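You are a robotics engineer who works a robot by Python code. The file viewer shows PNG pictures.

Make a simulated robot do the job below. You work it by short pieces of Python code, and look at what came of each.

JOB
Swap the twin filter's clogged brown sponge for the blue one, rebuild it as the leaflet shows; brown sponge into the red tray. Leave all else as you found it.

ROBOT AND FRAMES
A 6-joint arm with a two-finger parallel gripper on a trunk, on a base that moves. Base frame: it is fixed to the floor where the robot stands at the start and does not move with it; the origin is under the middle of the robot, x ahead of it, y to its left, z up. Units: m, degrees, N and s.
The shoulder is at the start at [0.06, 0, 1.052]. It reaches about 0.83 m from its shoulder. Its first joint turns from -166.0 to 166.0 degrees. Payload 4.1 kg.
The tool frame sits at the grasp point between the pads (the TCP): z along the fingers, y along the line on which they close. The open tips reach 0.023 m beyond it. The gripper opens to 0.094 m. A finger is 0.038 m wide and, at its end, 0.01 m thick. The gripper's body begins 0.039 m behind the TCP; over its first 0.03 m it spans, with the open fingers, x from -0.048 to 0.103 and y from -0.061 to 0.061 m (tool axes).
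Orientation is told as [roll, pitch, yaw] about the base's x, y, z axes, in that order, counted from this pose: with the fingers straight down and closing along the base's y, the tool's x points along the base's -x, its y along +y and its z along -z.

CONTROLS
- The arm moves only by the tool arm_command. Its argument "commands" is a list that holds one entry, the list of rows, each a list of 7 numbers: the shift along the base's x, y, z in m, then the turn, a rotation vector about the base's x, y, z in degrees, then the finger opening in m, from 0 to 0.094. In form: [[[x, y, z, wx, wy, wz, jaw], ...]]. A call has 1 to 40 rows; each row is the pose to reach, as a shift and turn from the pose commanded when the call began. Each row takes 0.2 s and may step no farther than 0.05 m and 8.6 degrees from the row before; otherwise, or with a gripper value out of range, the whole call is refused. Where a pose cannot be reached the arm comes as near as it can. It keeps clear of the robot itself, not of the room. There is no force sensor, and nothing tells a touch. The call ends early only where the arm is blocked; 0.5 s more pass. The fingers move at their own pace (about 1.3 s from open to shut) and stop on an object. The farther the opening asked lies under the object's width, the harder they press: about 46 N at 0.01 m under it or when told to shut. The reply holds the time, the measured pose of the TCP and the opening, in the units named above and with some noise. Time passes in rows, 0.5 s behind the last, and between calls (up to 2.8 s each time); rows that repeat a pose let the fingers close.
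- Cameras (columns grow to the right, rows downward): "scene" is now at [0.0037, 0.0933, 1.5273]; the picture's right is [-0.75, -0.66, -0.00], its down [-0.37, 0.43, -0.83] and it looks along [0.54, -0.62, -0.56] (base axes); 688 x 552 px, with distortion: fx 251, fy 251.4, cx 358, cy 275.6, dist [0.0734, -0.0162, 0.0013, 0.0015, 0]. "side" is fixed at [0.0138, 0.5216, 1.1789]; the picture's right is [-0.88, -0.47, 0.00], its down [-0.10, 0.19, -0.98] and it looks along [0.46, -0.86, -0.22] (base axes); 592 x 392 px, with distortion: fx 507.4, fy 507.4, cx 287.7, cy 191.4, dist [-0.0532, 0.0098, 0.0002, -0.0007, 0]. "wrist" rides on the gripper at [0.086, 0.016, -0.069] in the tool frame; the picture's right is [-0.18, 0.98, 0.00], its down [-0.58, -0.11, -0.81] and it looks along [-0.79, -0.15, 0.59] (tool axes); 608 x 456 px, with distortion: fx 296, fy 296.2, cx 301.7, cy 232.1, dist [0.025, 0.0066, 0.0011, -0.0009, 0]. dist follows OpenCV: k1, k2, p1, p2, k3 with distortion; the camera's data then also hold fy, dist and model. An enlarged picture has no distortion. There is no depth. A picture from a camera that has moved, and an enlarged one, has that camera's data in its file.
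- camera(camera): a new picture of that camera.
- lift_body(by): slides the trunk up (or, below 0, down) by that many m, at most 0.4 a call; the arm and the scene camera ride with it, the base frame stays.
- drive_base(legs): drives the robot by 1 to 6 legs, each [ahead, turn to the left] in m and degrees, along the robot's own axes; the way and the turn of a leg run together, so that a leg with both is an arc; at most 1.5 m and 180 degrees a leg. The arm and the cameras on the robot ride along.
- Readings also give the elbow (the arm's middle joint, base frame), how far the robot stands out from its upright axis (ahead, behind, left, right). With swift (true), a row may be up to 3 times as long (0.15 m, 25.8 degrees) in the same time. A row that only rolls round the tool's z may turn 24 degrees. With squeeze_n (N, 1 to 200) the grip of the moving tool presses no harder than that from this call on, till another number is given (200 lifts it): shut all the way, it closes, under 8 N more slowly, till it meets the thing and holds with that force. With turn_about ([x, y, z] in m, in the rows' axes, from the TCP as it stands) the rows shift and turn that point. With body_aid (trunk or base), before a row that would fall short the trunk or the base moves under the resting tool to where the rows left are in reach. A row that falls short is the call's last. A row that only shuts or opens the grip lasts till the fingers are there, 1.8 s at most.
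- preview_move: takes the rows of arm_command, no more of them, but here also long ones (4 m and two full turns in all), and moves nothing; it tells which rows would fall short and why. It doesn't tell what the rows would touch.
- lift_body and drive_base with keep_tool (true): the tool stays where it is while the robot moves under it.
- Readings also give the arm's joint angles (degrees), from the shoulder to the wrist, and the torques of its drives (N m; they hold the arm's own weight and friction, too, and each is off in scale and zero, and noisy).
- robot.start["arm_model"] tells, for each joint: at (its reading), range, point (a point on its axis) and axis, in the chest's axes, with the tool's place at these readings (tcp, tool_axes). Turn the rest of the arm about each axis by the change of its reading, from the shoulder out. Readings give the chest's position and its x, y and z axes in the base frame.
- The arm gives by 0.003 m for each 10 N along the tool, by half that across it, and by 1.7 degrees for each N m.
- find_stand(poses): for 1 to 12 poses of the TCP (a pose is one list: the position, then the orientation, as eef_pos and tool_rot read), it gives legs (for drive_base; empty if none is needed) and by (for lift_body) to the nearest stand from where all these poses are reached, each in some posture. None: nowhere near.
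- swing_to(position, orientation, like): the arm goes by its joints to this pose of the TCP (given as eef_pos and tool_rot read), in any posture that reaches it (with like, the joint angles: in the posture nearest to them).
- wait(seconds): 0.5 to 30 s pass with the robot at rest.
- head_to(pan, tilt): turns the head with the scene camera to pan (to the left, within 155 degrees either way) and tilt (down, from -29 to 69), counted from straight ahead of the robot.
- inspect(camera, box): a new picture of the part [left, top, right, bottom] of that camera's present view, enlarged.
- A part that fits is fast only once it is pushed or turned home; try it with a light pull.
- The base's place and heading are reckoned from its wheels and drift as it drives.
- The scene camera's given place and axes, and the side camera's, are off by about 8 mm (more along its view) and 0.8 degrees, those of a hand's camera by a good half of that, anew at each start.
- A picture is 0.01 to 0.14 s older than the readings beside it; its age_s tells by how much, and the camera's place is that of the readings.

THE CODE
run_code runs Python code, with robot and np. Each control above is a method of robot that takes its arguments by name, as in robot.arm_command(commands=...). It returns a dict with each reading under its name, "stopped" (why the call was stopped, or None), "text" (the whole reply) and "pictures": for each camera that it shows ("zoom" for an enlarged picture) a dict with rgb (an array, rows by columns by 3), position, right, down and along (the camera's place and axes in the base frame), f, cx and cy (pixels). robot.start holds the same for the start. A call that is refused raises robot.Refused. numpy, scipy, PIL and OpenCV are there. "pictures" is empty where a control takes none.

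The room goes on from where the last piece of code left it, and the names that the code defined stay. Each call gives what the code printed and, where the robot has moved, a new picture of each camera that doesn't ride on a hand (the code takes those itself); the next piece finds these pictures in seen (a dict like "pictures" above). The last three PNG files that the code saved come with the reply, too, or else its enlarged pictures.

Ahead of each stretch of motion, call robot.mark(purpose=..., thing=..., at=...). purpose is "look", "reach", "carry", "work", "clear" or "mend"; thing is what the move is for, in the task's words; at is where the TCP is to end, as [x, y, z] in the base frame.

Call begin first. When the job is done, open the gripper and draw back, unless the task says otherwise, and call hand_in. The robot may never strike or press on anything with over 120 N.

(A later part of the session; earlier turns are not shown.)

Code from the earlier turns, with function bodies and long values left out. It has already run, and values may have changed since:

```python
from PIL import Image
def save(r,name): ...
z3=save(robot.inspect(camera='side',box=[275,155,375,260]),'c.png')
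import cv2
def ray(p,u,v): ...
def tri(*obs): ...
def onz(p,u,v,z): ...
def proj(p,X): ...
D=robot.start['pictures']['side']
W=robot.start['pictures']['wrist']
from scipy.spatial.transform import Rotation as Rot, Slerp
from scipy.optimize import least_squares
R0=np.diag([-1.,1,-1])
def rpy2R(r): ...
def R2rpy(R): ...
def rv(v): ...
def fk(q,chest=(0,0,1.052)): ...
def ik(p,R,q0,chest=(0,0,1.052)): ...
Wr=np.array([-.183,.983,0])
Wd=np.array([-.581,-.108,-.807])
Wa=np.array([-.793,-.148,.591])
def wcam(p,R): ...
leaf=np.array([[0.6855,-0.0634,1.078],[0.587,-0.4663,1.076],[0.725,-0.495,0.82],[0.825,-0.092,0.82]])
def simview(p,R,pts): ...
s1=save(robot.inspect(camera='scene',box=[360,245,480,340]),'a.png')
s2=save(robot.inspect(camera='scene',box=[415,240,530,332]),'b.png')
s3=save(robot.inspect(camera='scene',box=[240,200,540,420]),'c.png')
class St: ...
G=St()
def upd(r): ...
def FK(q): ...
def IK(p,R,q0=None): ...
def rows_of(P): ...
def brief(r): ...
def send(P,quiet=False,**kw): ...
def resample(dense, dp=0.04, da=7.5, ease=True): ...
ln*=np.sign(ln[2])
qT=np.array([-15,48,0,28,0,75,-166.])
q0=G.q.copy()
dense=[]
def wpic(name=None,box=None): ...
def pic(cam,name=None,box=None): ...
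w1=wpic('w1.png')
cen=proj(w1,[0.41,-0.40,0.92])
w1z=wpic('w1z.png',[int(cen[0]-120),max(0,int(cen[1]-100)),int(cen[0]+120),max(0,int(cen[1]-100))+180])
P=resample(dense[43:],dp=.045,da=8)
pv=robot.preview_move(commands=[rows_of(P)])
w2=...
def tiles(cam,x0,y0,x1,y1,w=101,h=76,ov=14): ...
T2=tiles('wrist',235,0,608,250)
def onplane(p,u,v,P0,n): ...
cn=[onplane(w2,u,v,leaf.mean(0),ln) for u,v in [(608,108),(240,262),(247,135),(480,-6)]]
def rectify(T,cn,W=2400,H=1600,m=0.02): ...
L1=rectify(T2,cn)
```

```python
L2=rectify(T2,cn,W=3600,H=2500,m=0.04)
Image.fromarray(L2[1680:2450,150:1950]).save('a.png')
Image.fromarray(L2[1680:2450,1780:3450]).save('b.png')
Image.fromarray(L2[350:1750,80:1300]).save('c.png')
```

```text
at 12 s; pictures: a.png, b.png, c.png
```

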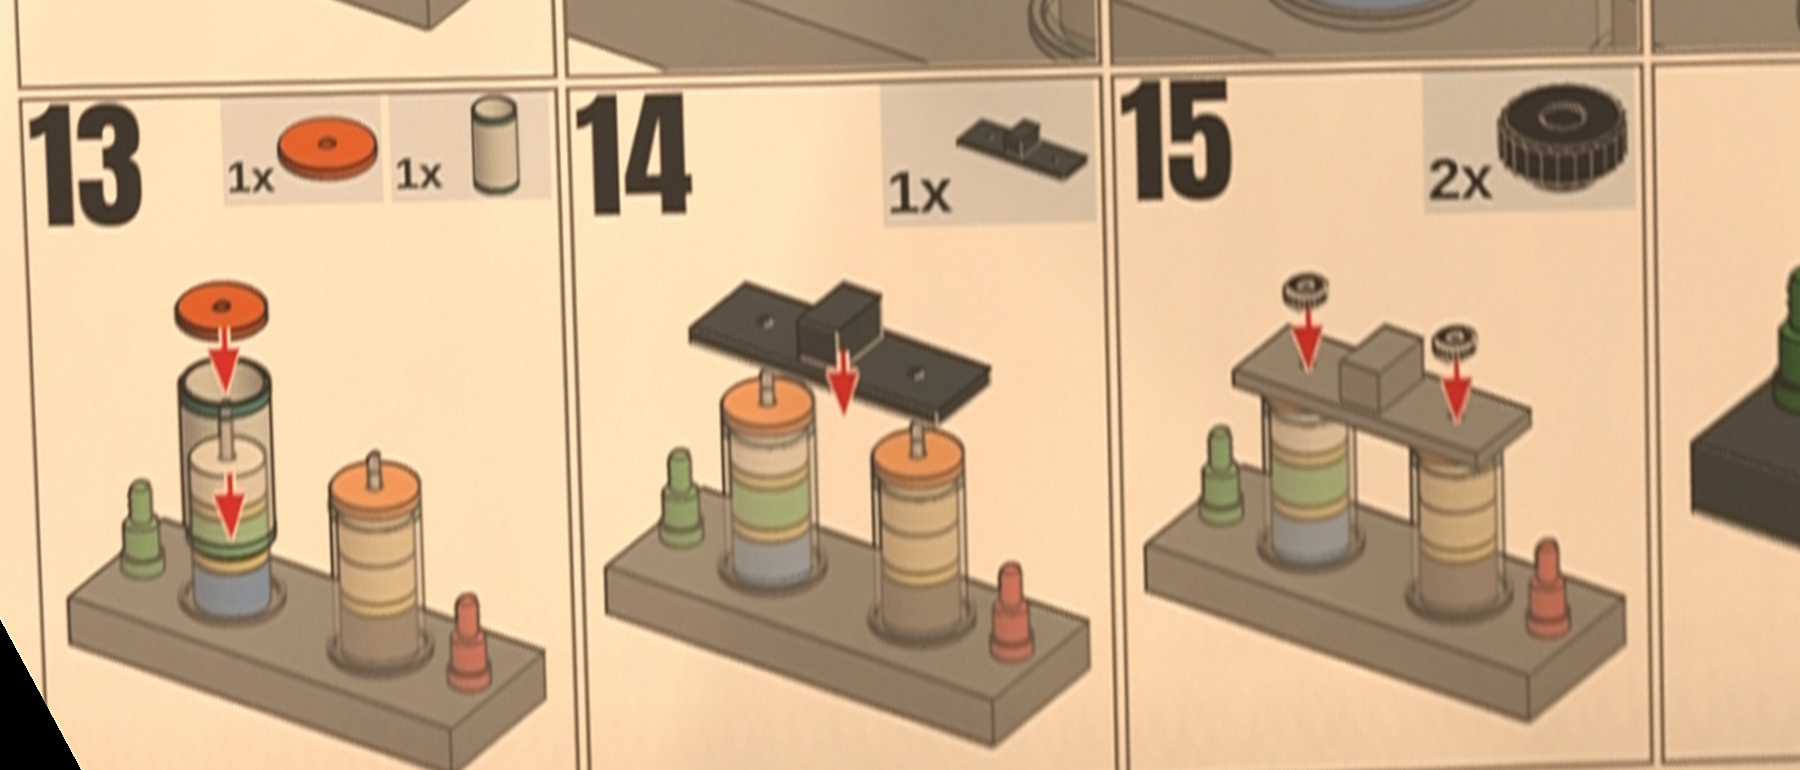

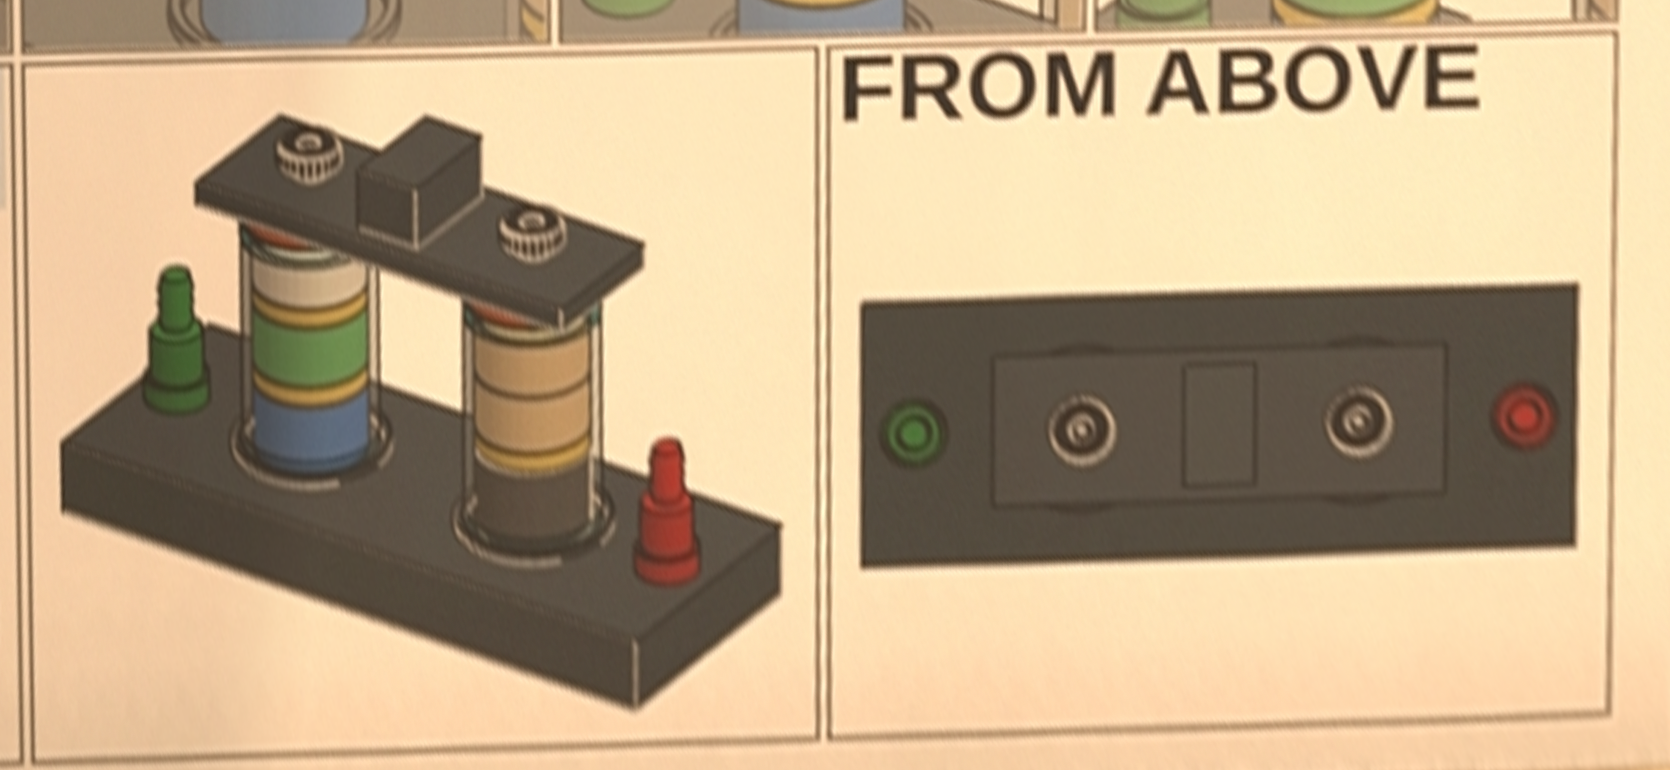

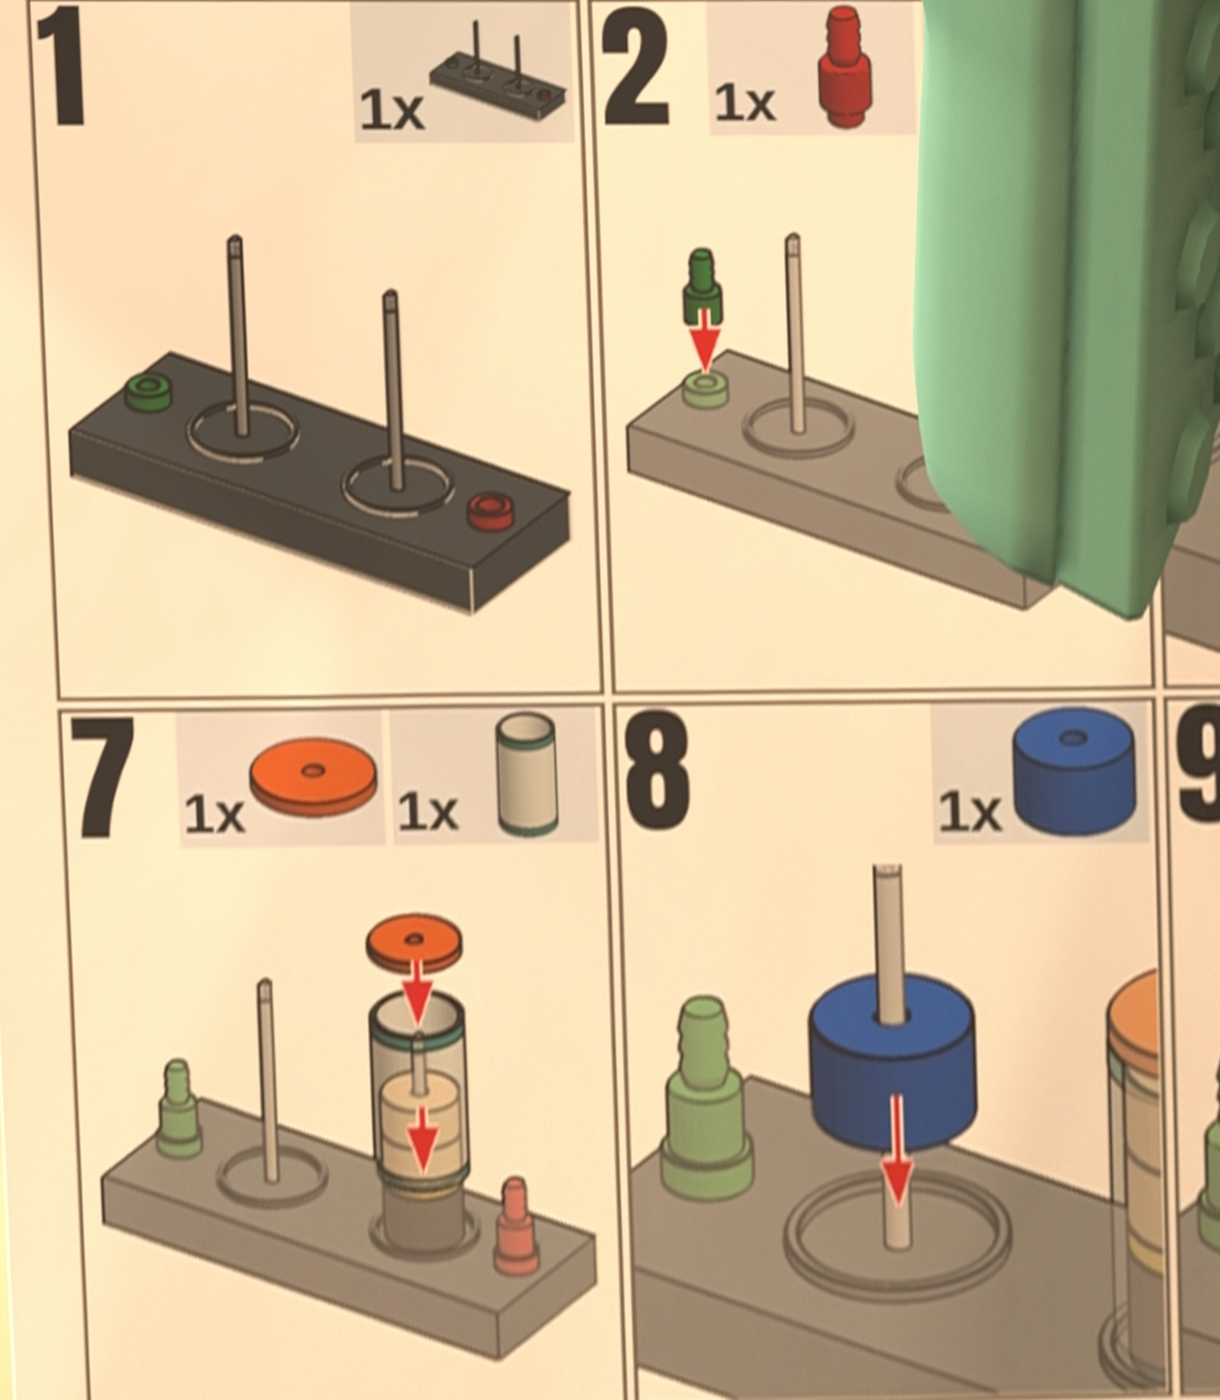

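```python
w2z=pic('wrist','a.png',[490,95,608,285])
d2=pic('side','b.png',[270,155,385,260])
print('nutOUT',tri((s1,452,167),(w1z,264,276)),tri((s1,452,167),(w1z,264,276),(z3,376,53)))
print('nutIN',tri((s1,258,215),(z3,215,79)),tri((s1,258,215),(w1z,315,404)))
print('red tip',tri((s1,516,238),(w1z,260,97)))
print('bridge OUT near',tri((s1,531,211),(w1z,307,203)),'far',tri((s1,478,137),(w1z,203,216)))
print('base OUT near top',tri((s1,563,358),(w1z,356,3)))
print('ring1',tri((s1,482,117),(w1,178,74)),'ring2',tri((s1,566,98),(w1,153,22)))
Image.fromarray(cv2.resize(w1z['rgb'],None,fx=2,fy=2,interpolation=cv2.INTER_CUBIC)).save('c.png')
```

```text
nutOUT (array([ 0.397 , -0.4358,  0.987 ]), [0.0004, 0.0004]) (array([ 0.3928, -0.4362,  0.9949]), [0.006, 0.0036, 0.0057])
nutIN (array([ 0.4342, -0.3195,  1.0017]), [0.0032, 0.0032]) (array([ 0.4426, -0.3275,  0.9881]), [0.0008, 0.0008])
red tip (array([ 0.3707, -0.4987,  0.8969]), [0.0005, 0.0005])
bridge OUT near (array([ 0.3528, -0.4563,  0.9713]), [0.0017, 0.0017]) far (array([ 0.4092, -0.4808,  0.9708]), [0.001, 0.001])
base OUT near top (array([ 0.311 , -0.4961,  0.8334]), [0.0009, 0.0009])
ring1 (array([ 0.4826, -0.6488,  0.8076]), [0.0008, 0.0008]) ring2 (array([ 0.4548, -0.715 ,  0.805 ]), [0.0008, 0.0008])
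at 12 s; pictures: a.png, b.png, c.png
```

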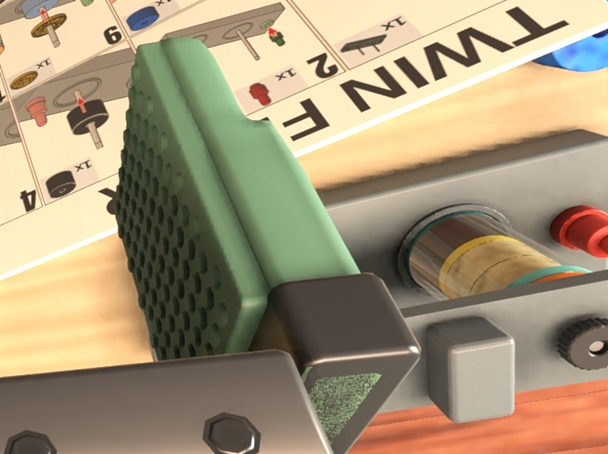

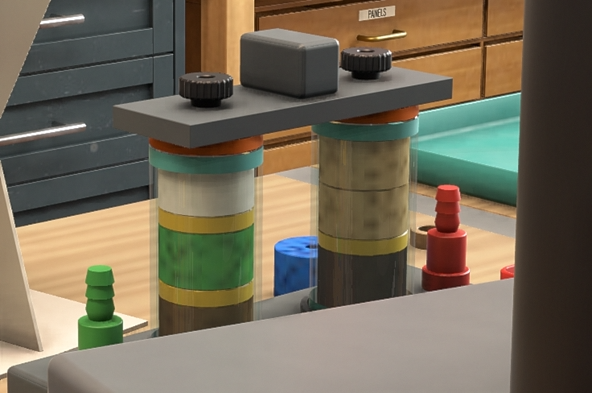

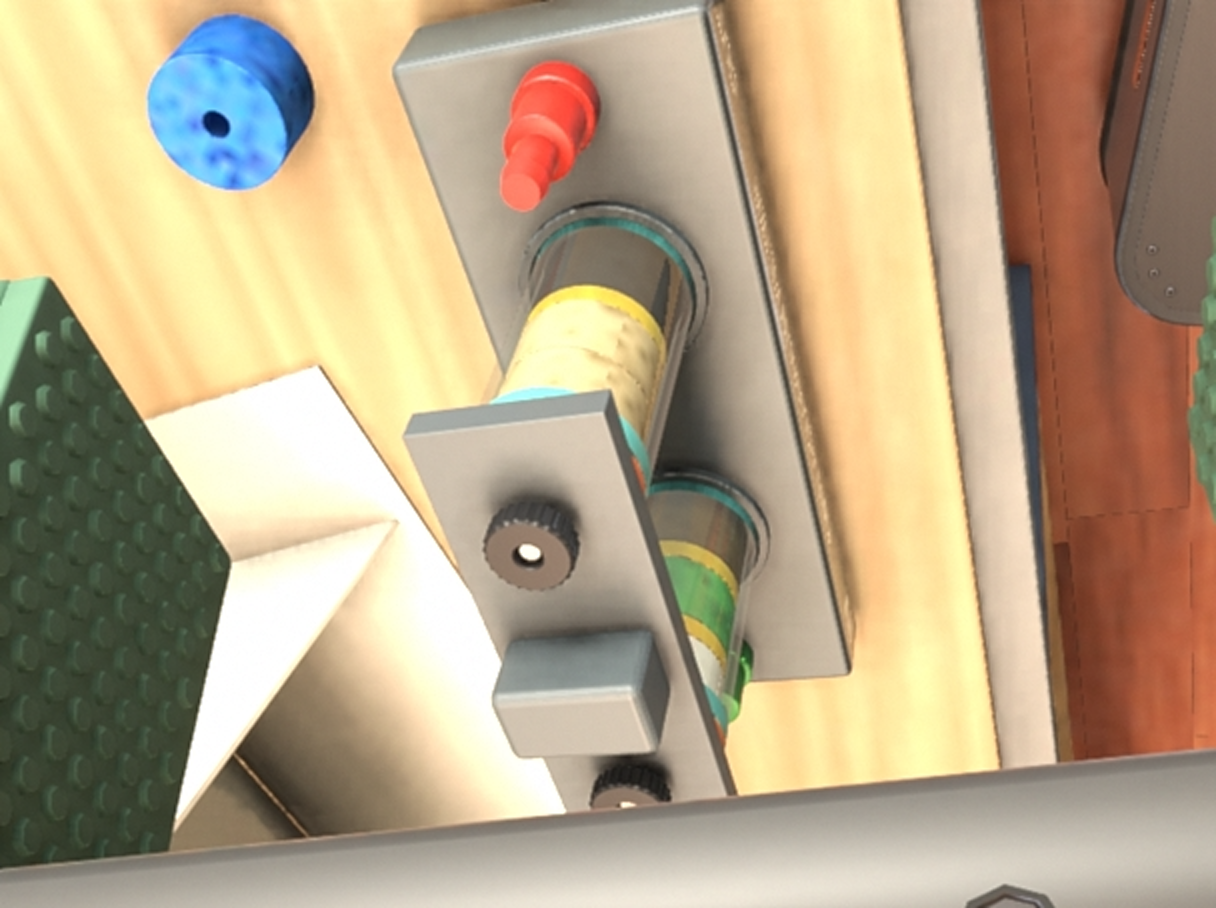

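```python
def Ry(yaw): return rv([0,0,yaw])@R0
def line(a,b,n=30,jaw=None):
    # a,b: (p,R,jaw)
    sl=Slerp([0,1],Rot.from_matrix([a[1],b[1]]))
    return [(np.array(a[0])+(np.array(b[0])-np.array(a[0]))*s,sl(s).as_matrix(),a[2]+(b[2]-a[2])*s) for s in np.linspace(0,1,n)]
def cur(): return (G.cp.copy(),G.cR.copy(),G.cj)
def poly(pts,blend=0.0):
    # pts: list of (p,R,jaw) after the present pose; corners rounded by averaging
    pts=[cur()]+[(np.array(p,float),R,j) for p,R,j in pts];D=[]
    for a,b in zip(pts[:-1],pts[1:]):
        n=max(3,int(max(np.linalg.norm(b[0]-a[0])/.002,np.degrees(Rot.from_matrix(b[1]@a[1].T).magnitude())/1.0)))
        D+=line(a,b,n)[:-1]
    D.append(pts[-1])
    if blend>0:
        PP=np.array([d[0] for d in D]);k=int(blend/.002);N=len(D);Q=PP.copy()
        for i in range(N):
            m=min(k,i,N-1-i);Q[i]=PP[i-m:i+m+1].mean(0)
        D=[(Q[i],D[i][1],D[i][2]) for i in range(N)]
    return D
def go(pts,dp=.04,da=8,blend=0.0,hold=0,check=True,**kw):
    P=resample(poly(pts,blend),dp,da)
    P+= [P[-1]]*hold
    # split so that no call turns by more than 170 degrees
    chunks=[];ch=[];Rs=G.cR
    for x in P:
        if len(ch)==40 or (ch and np.degrees(Rot.from_matrix(x[1]@Rs.T).magnitude())>172):
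            chunks.append(ch);Rs=ch[-1][1];ch=[]
        ch.append(x)
    chunks.append(ch)
    for i,ch in enumerate(chunks):
        if check:
            t=robot.preview_move(commands=[rows_of(ch)])['text']
            if 'every row is in reach' not in t: print('NOT RUN',t);raise RuntimeError('reach')
        r=send(ch,quiet=i<len(chunks)-1,**kw)
        if r['stopped']: raise RuntimeError('stopped')
    return r
def state(n=12):
    # mean of several readings while the robot stands
    ps=[];Rs=[]
    for i in range(n):
        r=robot.camera(camera='wrist');c=r['pictures']['wrist']
        ps.append(c['position']);Rs.append(np.array([c['right'],c['down'],c['along']]).T)
    return np.mean(ps,0),np.std(ps,0),Rot.from_matrix(Rs).mean().as_matrix(),r
a=state(5);print(a[0],a[1],a[3]['text'],a[3].keys())
robot.mark(purpose='reach',thing='IN-side nut',at=[0.44,-0.326,1.0])
go([((0.45,-0.335,1.12),Ry(60),.094)])
w3=wpic('w3.png')
```

```text
[ 0.7405 -0.3271  1.3938] [0. 0. 0.] taken dict_keys(['stopped', 'text', 'taken', 'pictures'])
t 15.3 pos [0.4487, -0.3358, 1.1188] rot [0.1, -0.2, 60.1] open 0.0938 stopped None
  q [3.9, 19.9, 0.0, 99.9, 0.2, 60.2, -99.5] tau [0.75, -13.89, -0.72, -6.98, -0.03, 0.14, 0.03] chest [0.052, -0.0159, 1.1515]
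  err mm [-1.3 -0.8 -1.2] deg [ 0.22 -0.01  0.1 ]
at 15 s; pictures: scene, side, w3.png
```

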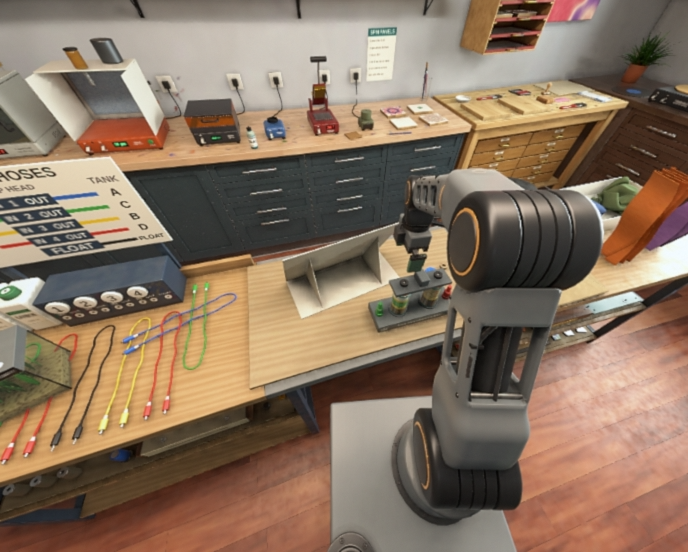

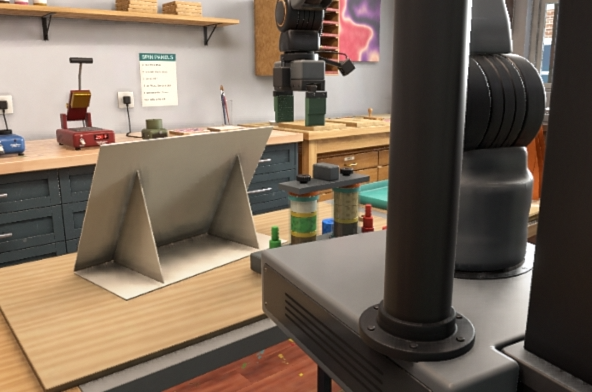

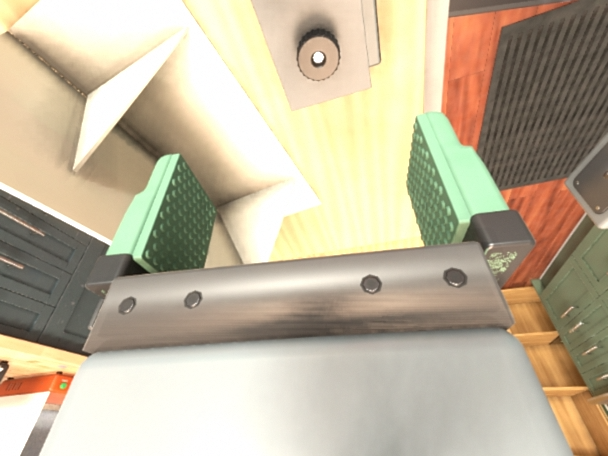

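```python
w3z=wpic('a.png',[255,0,415,120])
d3=pic('side','b.png',[240,0,400,210])
s4=pic('scene','c.png',[360,195,480,335])
print(G.p,R2rpy(G.R),w3z['position'],w3z['rgb'].shape)
r3=G.r
```

```text
[ 0.4487 -0.3358  1.1188] [ 0.1 -0.2 60.1] [ 0.3912 -0.4026  1.1881] (454, 608, 3)
at 15 s; pictures: a.png, b.png, c.png
```

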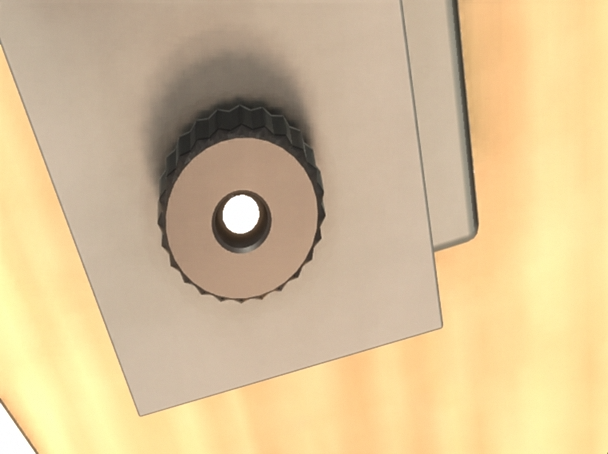

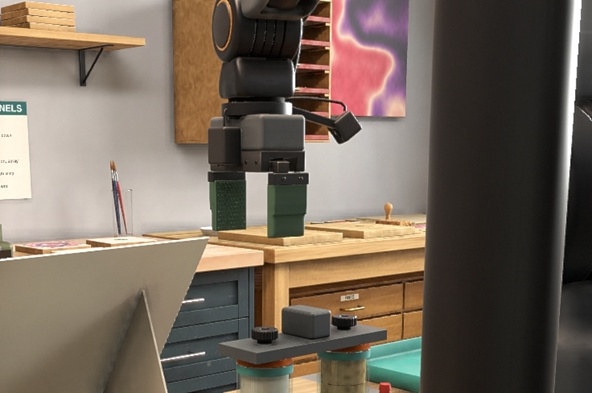

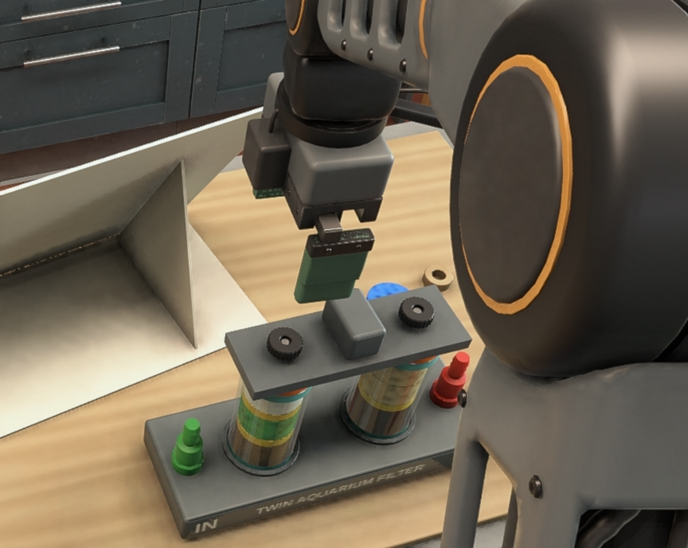

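```python
d4=pic('side','a.png',[262,35,372,135])
d5=pic('side','b.png',[272,150,372,216])
def sketch(p,name,pts,scale=2):
    im=cv2.resize(p['rgb'],None,fx=scale,fy=scale,interpolation=cv2.INTER_CUBIC).copy()
    for X in pts:
        u=(proj(p,X)+.5)*scale-.5;cv2.drawMarker(im,(int(round(u[0])),int(round(u[1]))),(255,0,255),cv2.MARKER_CROSS,9,1)
    Image.fromarray(im).save(name)
sketch(d4,'a.png',[G.p+G.R@np.array(v) for v in [(.019,.047,.023),(-.019,.047,.023),(.019,-.047,.023),(-.019,-.047,.023),(.086,.016,-.069),(0,0,-.039),(0,0,0)]])
print(tri((w3z,241,219),(w1z,315,404)),tri((w3z,241,219),(s4,285,343)))
print('bridge IN far',tri((w3z,140,415),(s4,225,334)),'near',tri((w3z,442,327),(s4,251,391)))
```

```text
(array([ 0.4395, -0.3293,  0.9902]), [0.0002, 0.0002]) (array([ 0.4416, -0.3273,  0.9864]), [0.0013, 0.0013])
bridge IN far (array([ 0.4851, -0.3057,  0.9732]), [0.002, 0.002]) near (array([ 0.4295, -0.2808,  0.9737]), [0.0035, 0.0035])
at 15 s; pictures: b.png, a.png
```

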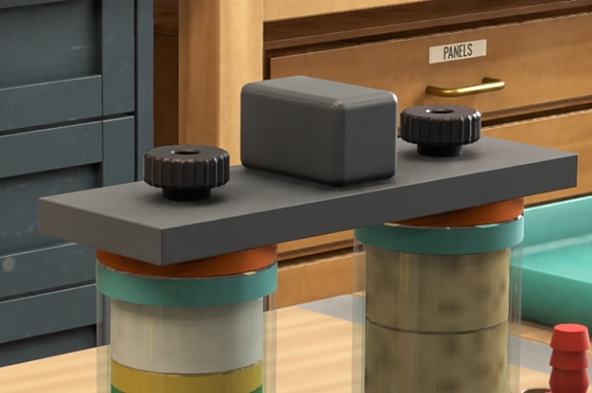

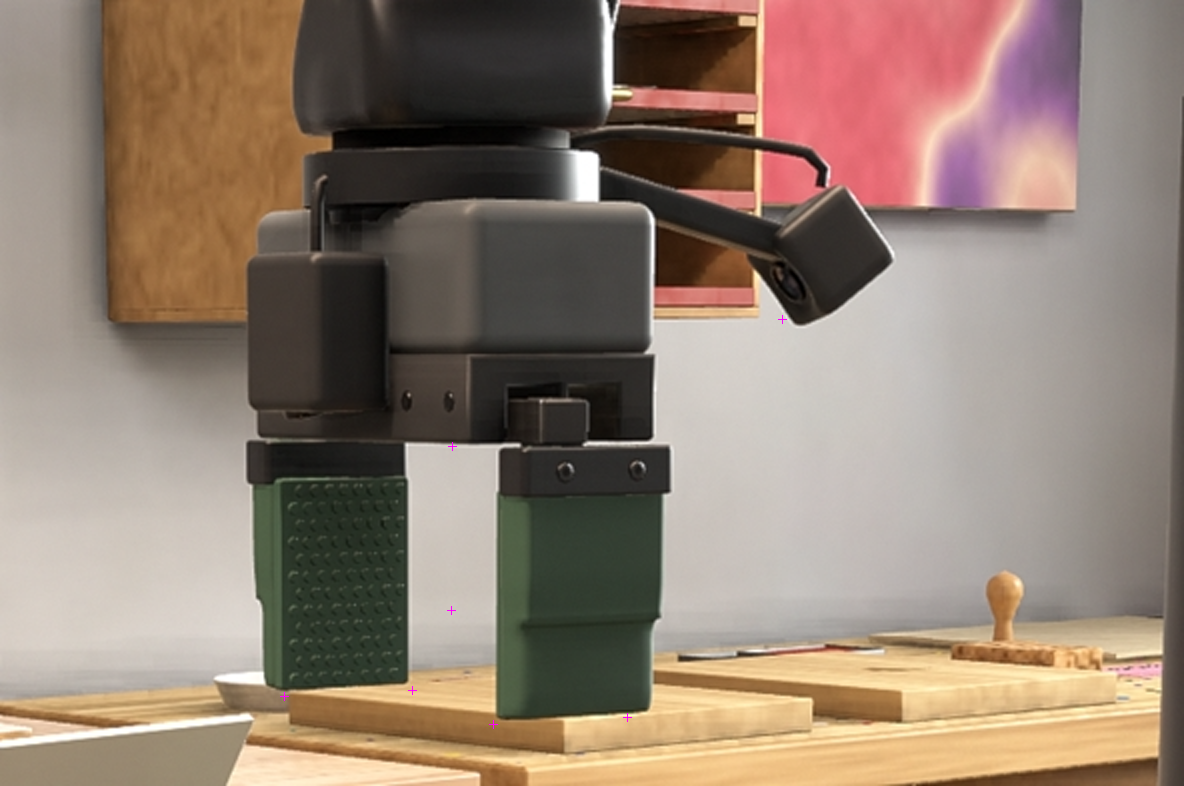

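```python
robot.mark(purpose='reach',thing='IN-side nut',at=[0.44,-0.329,1.0])
go([((0.445,-0.332,1.085),Ry(-27),.072),((0.4395,-0.3293,1.05),Ry(-113),.05)],da=8.4)
w4=wpic('w4.png');r4=G.r
c=proj(w4,[0.4395,-0.3293,0.989]);print(c)
w4z=wpic('a.png',[int(c[0])-100,int(c[1])-60,int(c[0])+100,int(c[1])+90])
d6=pic('side','b.png',[255,110,385,216])
```

```text
t 21.2 pos [0.4396, -0.3284, 1.0522] rot [-0.1, -0.2, -112.8] open 0.051 stopped None
  q [3.9, 24.1, 0.0, 106.9, -0.2, 49.0, 73.6] tau [0.86, -15.02, -1.33, -5.79, 0.1, 0.11, 0.01] chest [0.052, -0.0158, 1.1515]
  err mm [0.1 0.9 2.2] deg [-0.15  0.17  0.2 ]
[302.1 125. ]
at 21 s; pictures: scene, side, w4.png, a.png, b.png
```

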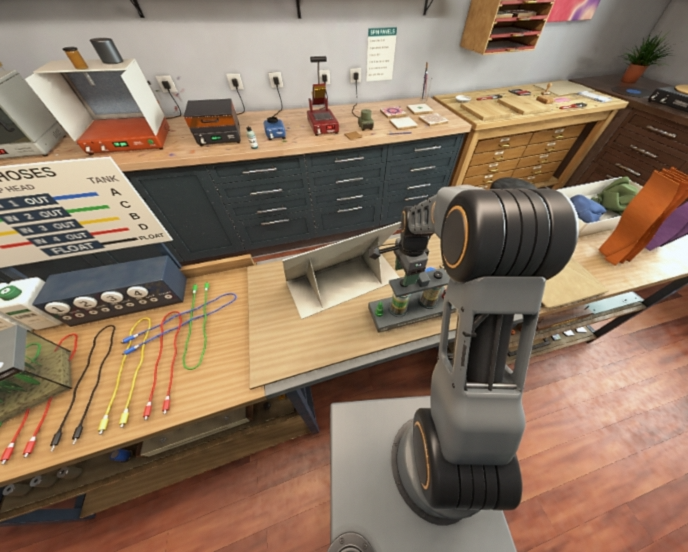

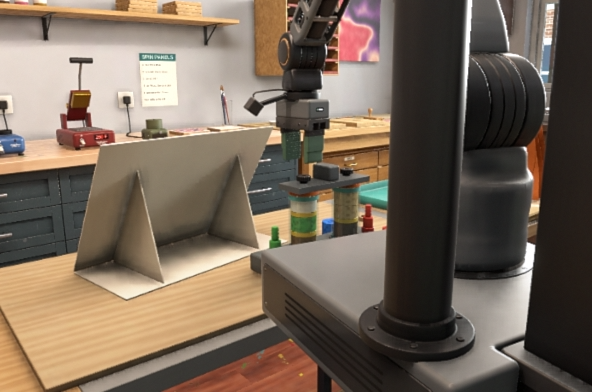

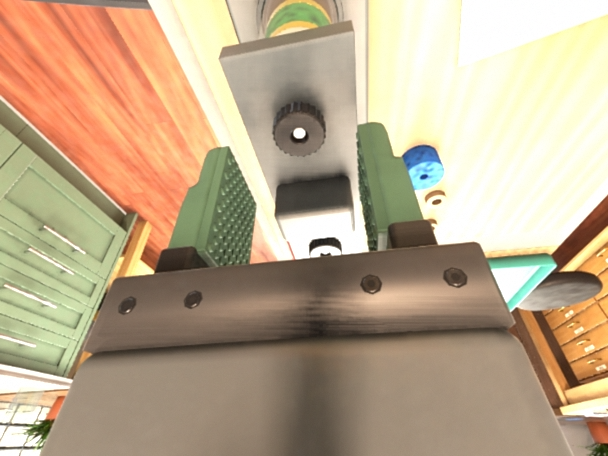

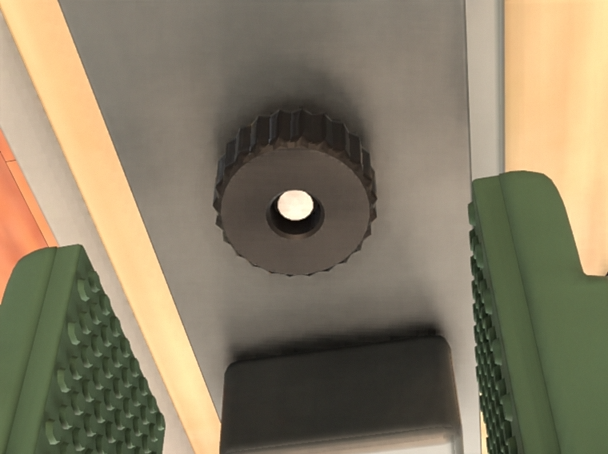

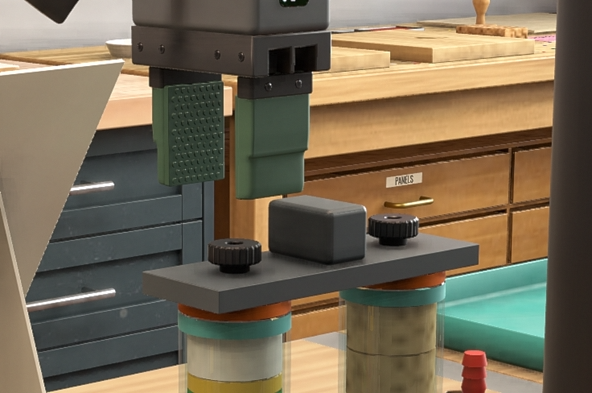

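```python
def grid(p,name,step=50,scale=2):
    im=cv2.resize(p['rgb'],None,fx=scale,fy=scale,interpolation=cv2.INTER_CUBIC).copy();h,w=p['rgb'].shape[:2]
    for x in range(0,w,step):
        for y in range(0,h,step):
            cv2.drawMarker(im,(x*scale,y*scale),(255,0,255),cv2.MARKER_CROSS,7,1)
    for x in range(0,w,step): cv2.putText(im,str(x),(x*scale+2,12),0,.4,(255,0,255),1)
    for y in range(0,h,step): cv2.putText(im,str(y),(2,y*scale-2),0,.4,(255,0,255),1)
    Image.fromarray(im).save(name)
w4a=wpic('a.png',[205,0,375,110])
w4b=wpic('b.png',[380,40,520,240])
w4c=wpic('c.png',[160,100,450,300])
```

```text
at 21 s; pictures: a.png, b.png, c.png
```

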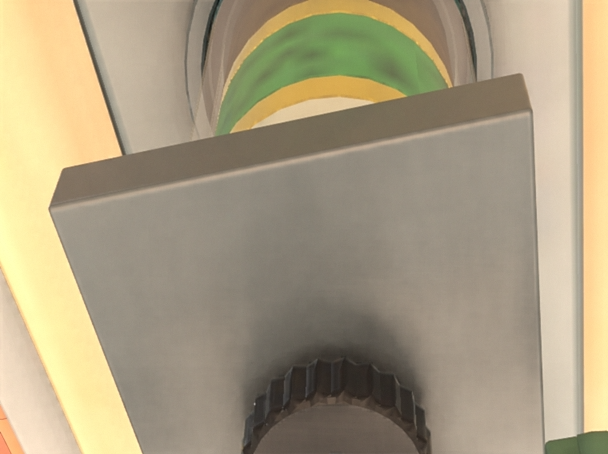

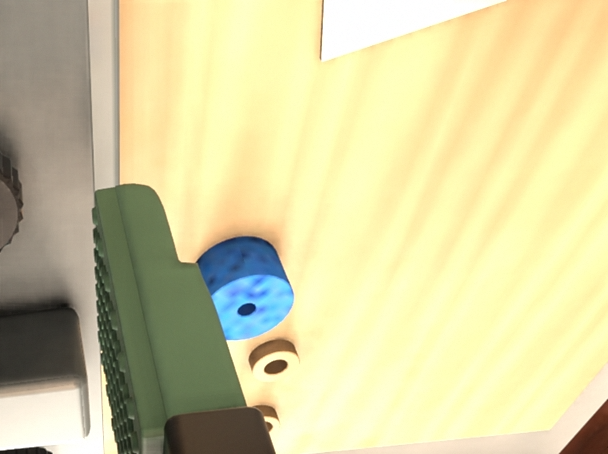

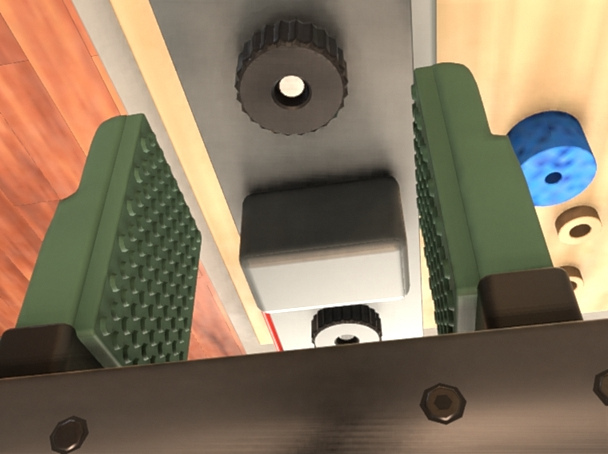

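```python
Wc=np.array([Wr,Wd,Wa]).T
def camR(p): 
    u,_,vt=np.linalg.svd(np.array([p['right'],p['down'],p['along']]).T);return u@vt
# nominal mount from the readings
mt=[(w3,r3),(w4,r4),(W,robot.start)]
Wp=np.mean([rpy2R(r['tool_rot']).T@(w['position']-np.array(r['eef_pos'])) for w,r in mt],0)
Wc=Rot.from_matrix([rpy2R(r['tool_rot']).T@camR(w) for w,r in mt]).mean().as_matrix()
print(Wp,[(rpy2R(r['tool_rot']).T@(w['position']-np.array(r['eef_pos']))).round(4) for w,r in mt],Wc.round(4))
OBS=[] # (point, kind, stop, pic, u, v, sigma_px)
def ob(name,kind,stop,p,u,v,s=1.5): OBS.append((name,kind,stop,p,u,v,s))
ob('nutIN','w','w3',w3z,241,219);ob('nutIN','w','w4',w4z,295,210);ob('nutIN','d','d',d5,186,151);ob('nutIN','s','s',s4,285,343);ob('nutIN','s','s',s1,258,215);ob('nutIN','w','w1',w1z,315,405,3)
ob('nutOUT','w','w1',w1z,264.5,277);ob('nutOUT','s','s',s1,452,167);ob('nutOUT','d','d',d5,440,109);ob('nutOUT','w','w4',w4c,347,341,2);ob('nutOUT','w','w2',w2z,598,346,3)
ob('bINfar','w','w3',w3z,140,415);ob('bINfar','w','w4',w4a,531,111);ob('bINfar','s','s',s1,169,203);ob('bINfar','d','d',d5,39,198)
ob('bINnear','w','w3',w3z,442,327);ob('bINnear','w','w4',w4a,50,209);ob('bINnear','s','s',s1,211,291);ob('bINnear','d','d',d5,161,229)
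ob('bINnearB','w','w4',w4a,63,169);ob('bINnearB','d','d',d5,161,265)
ob('bINfarB','w','w4',w4a,522,73);ob('bINfarB','d','d',d5,39,232)
ob('bOUTnear','w','w1',w1z,306,203);ob('bOUTnear','s','s',s1,531,211);ob('bOUTnear','d','d',d5,578,154)
ob('bOUTfar','w','w1',w1z,202,217);ob('bOUTfar','s','s',s1,478,137)
ob('blue','w','w1',w1z,108,62);ob('blue','w','w4',w4b,246,309);ob('blue','w','w4',w4c,553,178)
ob('ring1','w','w4',w4b,275,366);ob('ring1','s','s',s2,183,151);ob('ring1','w','w1',w1,178,74,1)
ob('ring2','s','s',s2,270,131);ob('ring2','w','w1',w1,153,22,1)
ob('leafNR','w','w4',w4b,322,60);ob('leafNR','w','w1',w1z,159,183)
ob('redtip','w','w1',w1z,261,96);ob('redtip','s','s',s1,516,237);ob('redtip','d','d',d2,448,186)
ob('greentip','s','s',s1,121,336);ob('greentip','d','d',d2,99,267)
ob('leafNL','w','w3',w3,319,204,1);ob('leafNL','s','s',s3,141,297);ob('leafNL','d','d',D,127,299,1)
# points fixed to the tool, seen by the wrist camera: (function of e, pic, u, v, sigma)
TOB=[((.019,-1,.051,.023),w4c,143,114,3),((.019,1,.051,.023),w4c,414,69,3),((-.019,-1,.051,.023),w4c,202,237,3),
     ((.019,-1,.0938,.023),w3,181,153.5,1.5),((.019,1,.0938,.023),w3,416,115,1.5),((-.019,-1,.0938,.023),w3,217,211,1.5)]
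SCR=[(-1,0,127,305.5),(-1,1,193,299),(1,1,371,284),(1,0,455,277.5)]
def pj(p,pos,R,X):
    Y=R.T@(X-pos);x,y=Y[0]/Y[2],Y[1]/Y[2]
    if 'dist' in p:
        k1,k2,p1,p2,k3=p['dist'];r2=x*x+y*y;s=1+k1*r2+k2*r2*r2
        x,y=x*s+2*p1*x*y+p2*(r2+2*x*x),y*s+p1*(r2+2*y*y)+2*p2*x*y
    return np.array([p['f']*x+p['cx'],p.get('fy',p['f'])*y+p['cy']])
CAL={k:np.zeros(6) for k in 'wsd'}
def corr(p,k,dl=None):
    dl=CAL[k] if dl is None else dl
    R=camR(p);return p['position']+R@dl[:3]*1e-3,R@rv(dl[3:])
def fix(p,k):
    pos,R=corr(p,k);q=dict(p);q.update(position=pos,right=R[:,0],down=R[:,1],along=R[:,2]);return q
def BA(verbose=True,extra=None):
    names=sorted({o[0] for o in OBS});stops=sorted({o[2] for o in OBS if o[1]=='w'})
    X0=[]
    for n in names:
        X0.append(PT[n] if n in PT else tri(*[(o[3],o[4],o[5]) for o in OBS if o[0]==n])[0])
    x0=np.r_[CAL['w'],CAL['s'],CAL['d'],np.zeros(6*len(stops)),np.ravel(X0)*1e3,1,25,-47,45,25]
    def un(x):
        i=18+6*len(stops)
        return dict(w=x[:6],s=x[6:12],d=x[12:18]),dict(zip(stops,x[18:i].reshape(-1,6))),dict(zip(names,x[i:i+3*len(names)].reshape(-1,3)*1e-3)),x[-5:]*1e-3
    def f(x):
        c,st,X,e=un(x);res=[]
        for n,k,s,p,u,v,sg in OBS:
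            pos,R=corr(p,k,c[k]+(st[s] if k=='w' else 0));res+=list((pj(p,pos,R,X[n])-[u,v])/sg)
        tp=Wp+Wc@c['w'][:3]*1e-3;tR=Wc@rv(c['w'][3:])
        for (a,sgn,op,z),p,u,v,sg in TOB: res+=list((pj(p,tp,tR,np.array([a,sgn*(op/2+e[0]),z]))-[u,v])/sg)
        for sgn,i,u,v in SCR: res+=list((pj(w3,tp,tR,np.array([e[1],sgn*e[3+i],e[2]]))-[u,v])/1.0)
        res+=list(c['w']/[3,3,3,.4,.4,.4])+list(c['s']/[6,6,9,.7,.7,.7])+list(c['d']/[6,6,9,.7,.7,.7])+[(e[0]-.001)/.0007,(e[1]-.025)/.005]
        for s in stops: res+=list(st[s]/([.4,.4,.4,.1,.1,.1] if s not in('w1',) else [1.5,1.5,1.5,.3,.3,.3]))
        if extra: res+=extra(X)
        return np.array(res)
    s=least_squares(f,x0,loss='soft_l1',f_scale=2);c,st,X,e=un(s.x)
    cov=np.linalg.inv(s.jac.T@s.jac);sd=np.sqrt(np.diag(cov))
    CAL.update(c);PT.update(X)
    if verbose:
        for k in c: print(k,c[k].round(2))
        print('sd w',sd[:6].round(2),'e',e.round(4),'cost',round(s.cost,1),len(s.fun),len(x0))
        for i,n in enumerate(names): print(n,X[n].round(4),sd[18+6*len(stops)+3*i:][:3].round(1))
        rr=s.fun[:2*len(OBS)].reshape(-1,2)
        print([(o[0],o[2],r.round(1)) for o,r in zip(OBS,rr) if np.abs(r).max()>1.5]);print(s.fun[2*len(OBS):2*len(OBS)+20].round(1))
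        print({k:v.round(2) for k,v in st.items()})
PT={}
def level(X): return [(X['nutIN'][2]-X['nutOUT'][2])/.0002]+[(X[k][2]-X['bINfar'][2])/.0003 for k in('bINnear','bOUTnear','bOUTfar')]+[(X['leafNL'][2]-X['leafNR'][2])/.0003]
BA(extra=level)
```

```text
[ 0.08661914  0.01701706 -0.06837438] [array([ 0.0863,  0.0167, -0.0696]), array([ 0.0859,  0.0163, -0.068 ]), array([ 0.0876,  0.0181, -0.0675])] [[-1.839e-01 -5.819e-01 -7.922e-01]
 [ 9.830e-01 -1.086e-01 -1.484e-01]
 [ 4.000e-04 -8.060e-01  5.920e-01]]
w [-0.29  6.6  -8.18  0.27  0.1   0.15]
s [ 3.59 -0.43 -2.48  0.13  0.33 -0.72]
d [-0.2  -1.51 -4.05 -0.18 -0.05  0.51]
sd w [0.45 0.63 0.95 0.21 0.15 0.13] e [ 0.0008  0.0268 -0.0481  0.0393  0.0215] cost 19.2 161 92
bINfar [ 0.4797 -0.3094  0.9836] [0.5 0.4 1.1]
bINfarB [ 0.4798 -0.3092  0.9722] [0.5 0.5 1.3]
bINnear [ 0.4229 -0.2851  0.9837] [0.5 0.5 1.1]
bINnearB [ 0.4228 -0.2851  0.972 ] [0.5 0.5 1.2]
bOUTfar [ 0.4037 -0.4837  0.9835] [1.1 1.4 1.1]
bOUTnear [ 0.3481 -0.4595  0.9834] [0.9 1.3 1.1]
blue [ 0.4749 -0.5629  0.8449] [1.1 1.7 2.3]
greentip [ 0.4656 -0.2677  0.9098] [1.2 1.6 1.8]
leafNL [ 0.6408 -0.0548  0.8134] [2.3 2.2 2.6]
leafNR [ 0.543  -0.4626  0.8134] [1.3 1.4 2.6]
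nutIN [ 0.4369 -0.331   0.9984] [0.4 0.4 1. ]
nutOUT [ 0.3916 -0.4388  0.9985] [0.7 1.  1. ]
redtip [ 0.3644 -0.5022  0.9101] [1.  1.4 1.5]
ring1 [ 0.4755 -0.6513  0.8215] [1.4 2.3 2.8]
ring2 [ 0.4475 -0.7163  0.8208] [2.  2.6 3.5]
[('bOUTfar', 'w1', array([ 1.5, -0.5])), ('bOUTfar', 's', array([-0.3, -2. ]))]
[-0.1 -0.3  0.  -0.1 -0.1  1.  -0.6 -0.  -0.4  0.1  0.2  0.2  0.  -0.1
  0.   0.4  0.   0.  -0.  -0.3]
{'w1': array([-0.24, -0.01,  0.33,  0.06, -0.06,  0.02]), 'w2': array([ 0.03,  0.04, -0.03, -0.02,  0.02,  0.02]), 'w3': array([ 0.08, -0.06, -0.01,  0.04,  0.02, -0.01]), 'w4': array([ 0.1 , -0.03, -0.05,  0.01,  0.  ,  0.02])}
at 21 s; pictures: none, as the robot has not moved
```

```python
import inspect as _i
Wp=np.array([.0862,.0163,-.0688])
def tool_from_cam(p):
    R=camR(p)@Wc.T;return p['position']-R@Wp,R
for p in (w4,w4a,wpic()):
    a,b=tool_from_cam(p);print(a.round(4),R2rpy(b).round(2))
print(G.p,FK(G.q)[0].round(4),R2rpy(FK(G.q)[1]).round(2))
for i in range(3):
    r=robot.wait(seconds=0.5);upd(r);a,b=tool_from_cam(wpic());print(r['eef_pos'],r['tool_rot'],r['joint angles'],a.round(4),R2rpy(b).round(2),FK(G.q)[0].round(4))
```

```text
[ 0.4395 -0.3287  1.0514] [-6.0000e-02 -2.0000e-01 -1.1278e+02]
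[ 0.4395 -0.3287  1.0514] [-6.0000e-02 -2.0000e-01 -1.1278e+02]
[ 0.4395 -0.3287  1.0514] [-6.0000e-02 -2.0000e-01 -1.1278e+02]
[ 0.4396 -0.3284  1.0522] [ 0.44   -0.3288  1.051 ] [-5.0000e-02 -1.4000e-01 -1.1278e+02]
[0.4397, -0.3285, 1.0523] [-0.1, -0.2, -112.8] [3.9, 24.1, 0.0, 106.9, -0.2, 49.0, 73.6] [ 0.4396 -0.3287  1.0515] [-4.0000e-02 -2.1000e-01 -1.1272e+02] [ 0.44   -0.3287  1.051 ]
[0.4397, -0.3284, 1.0523] [-0.1, -0.2, -112.8] [3.9, 24.1, 0.0, 106.9, -0.2, 49.0, 73.6] [ 0.4395 -0.3287  1.0515] [-4.0000e-02 -2.1000e-01 -1.1272e+02] [ 0.44   -0.3287  1.051 ]
[0.4397, -0.3284, 1.0523] [-0.1, -0.2, -112.7] [3.9, 24.1, 0.0, 106.9, -0.2, 49.0, 73.6] [ 0.4395 -0.3287  1.0514] [-5.0000e-02 -2.1000e-01 -1.1272e+02] [ 0.44   -0.3287  1.051 ]
at 23 s; pictures: scene, side
```

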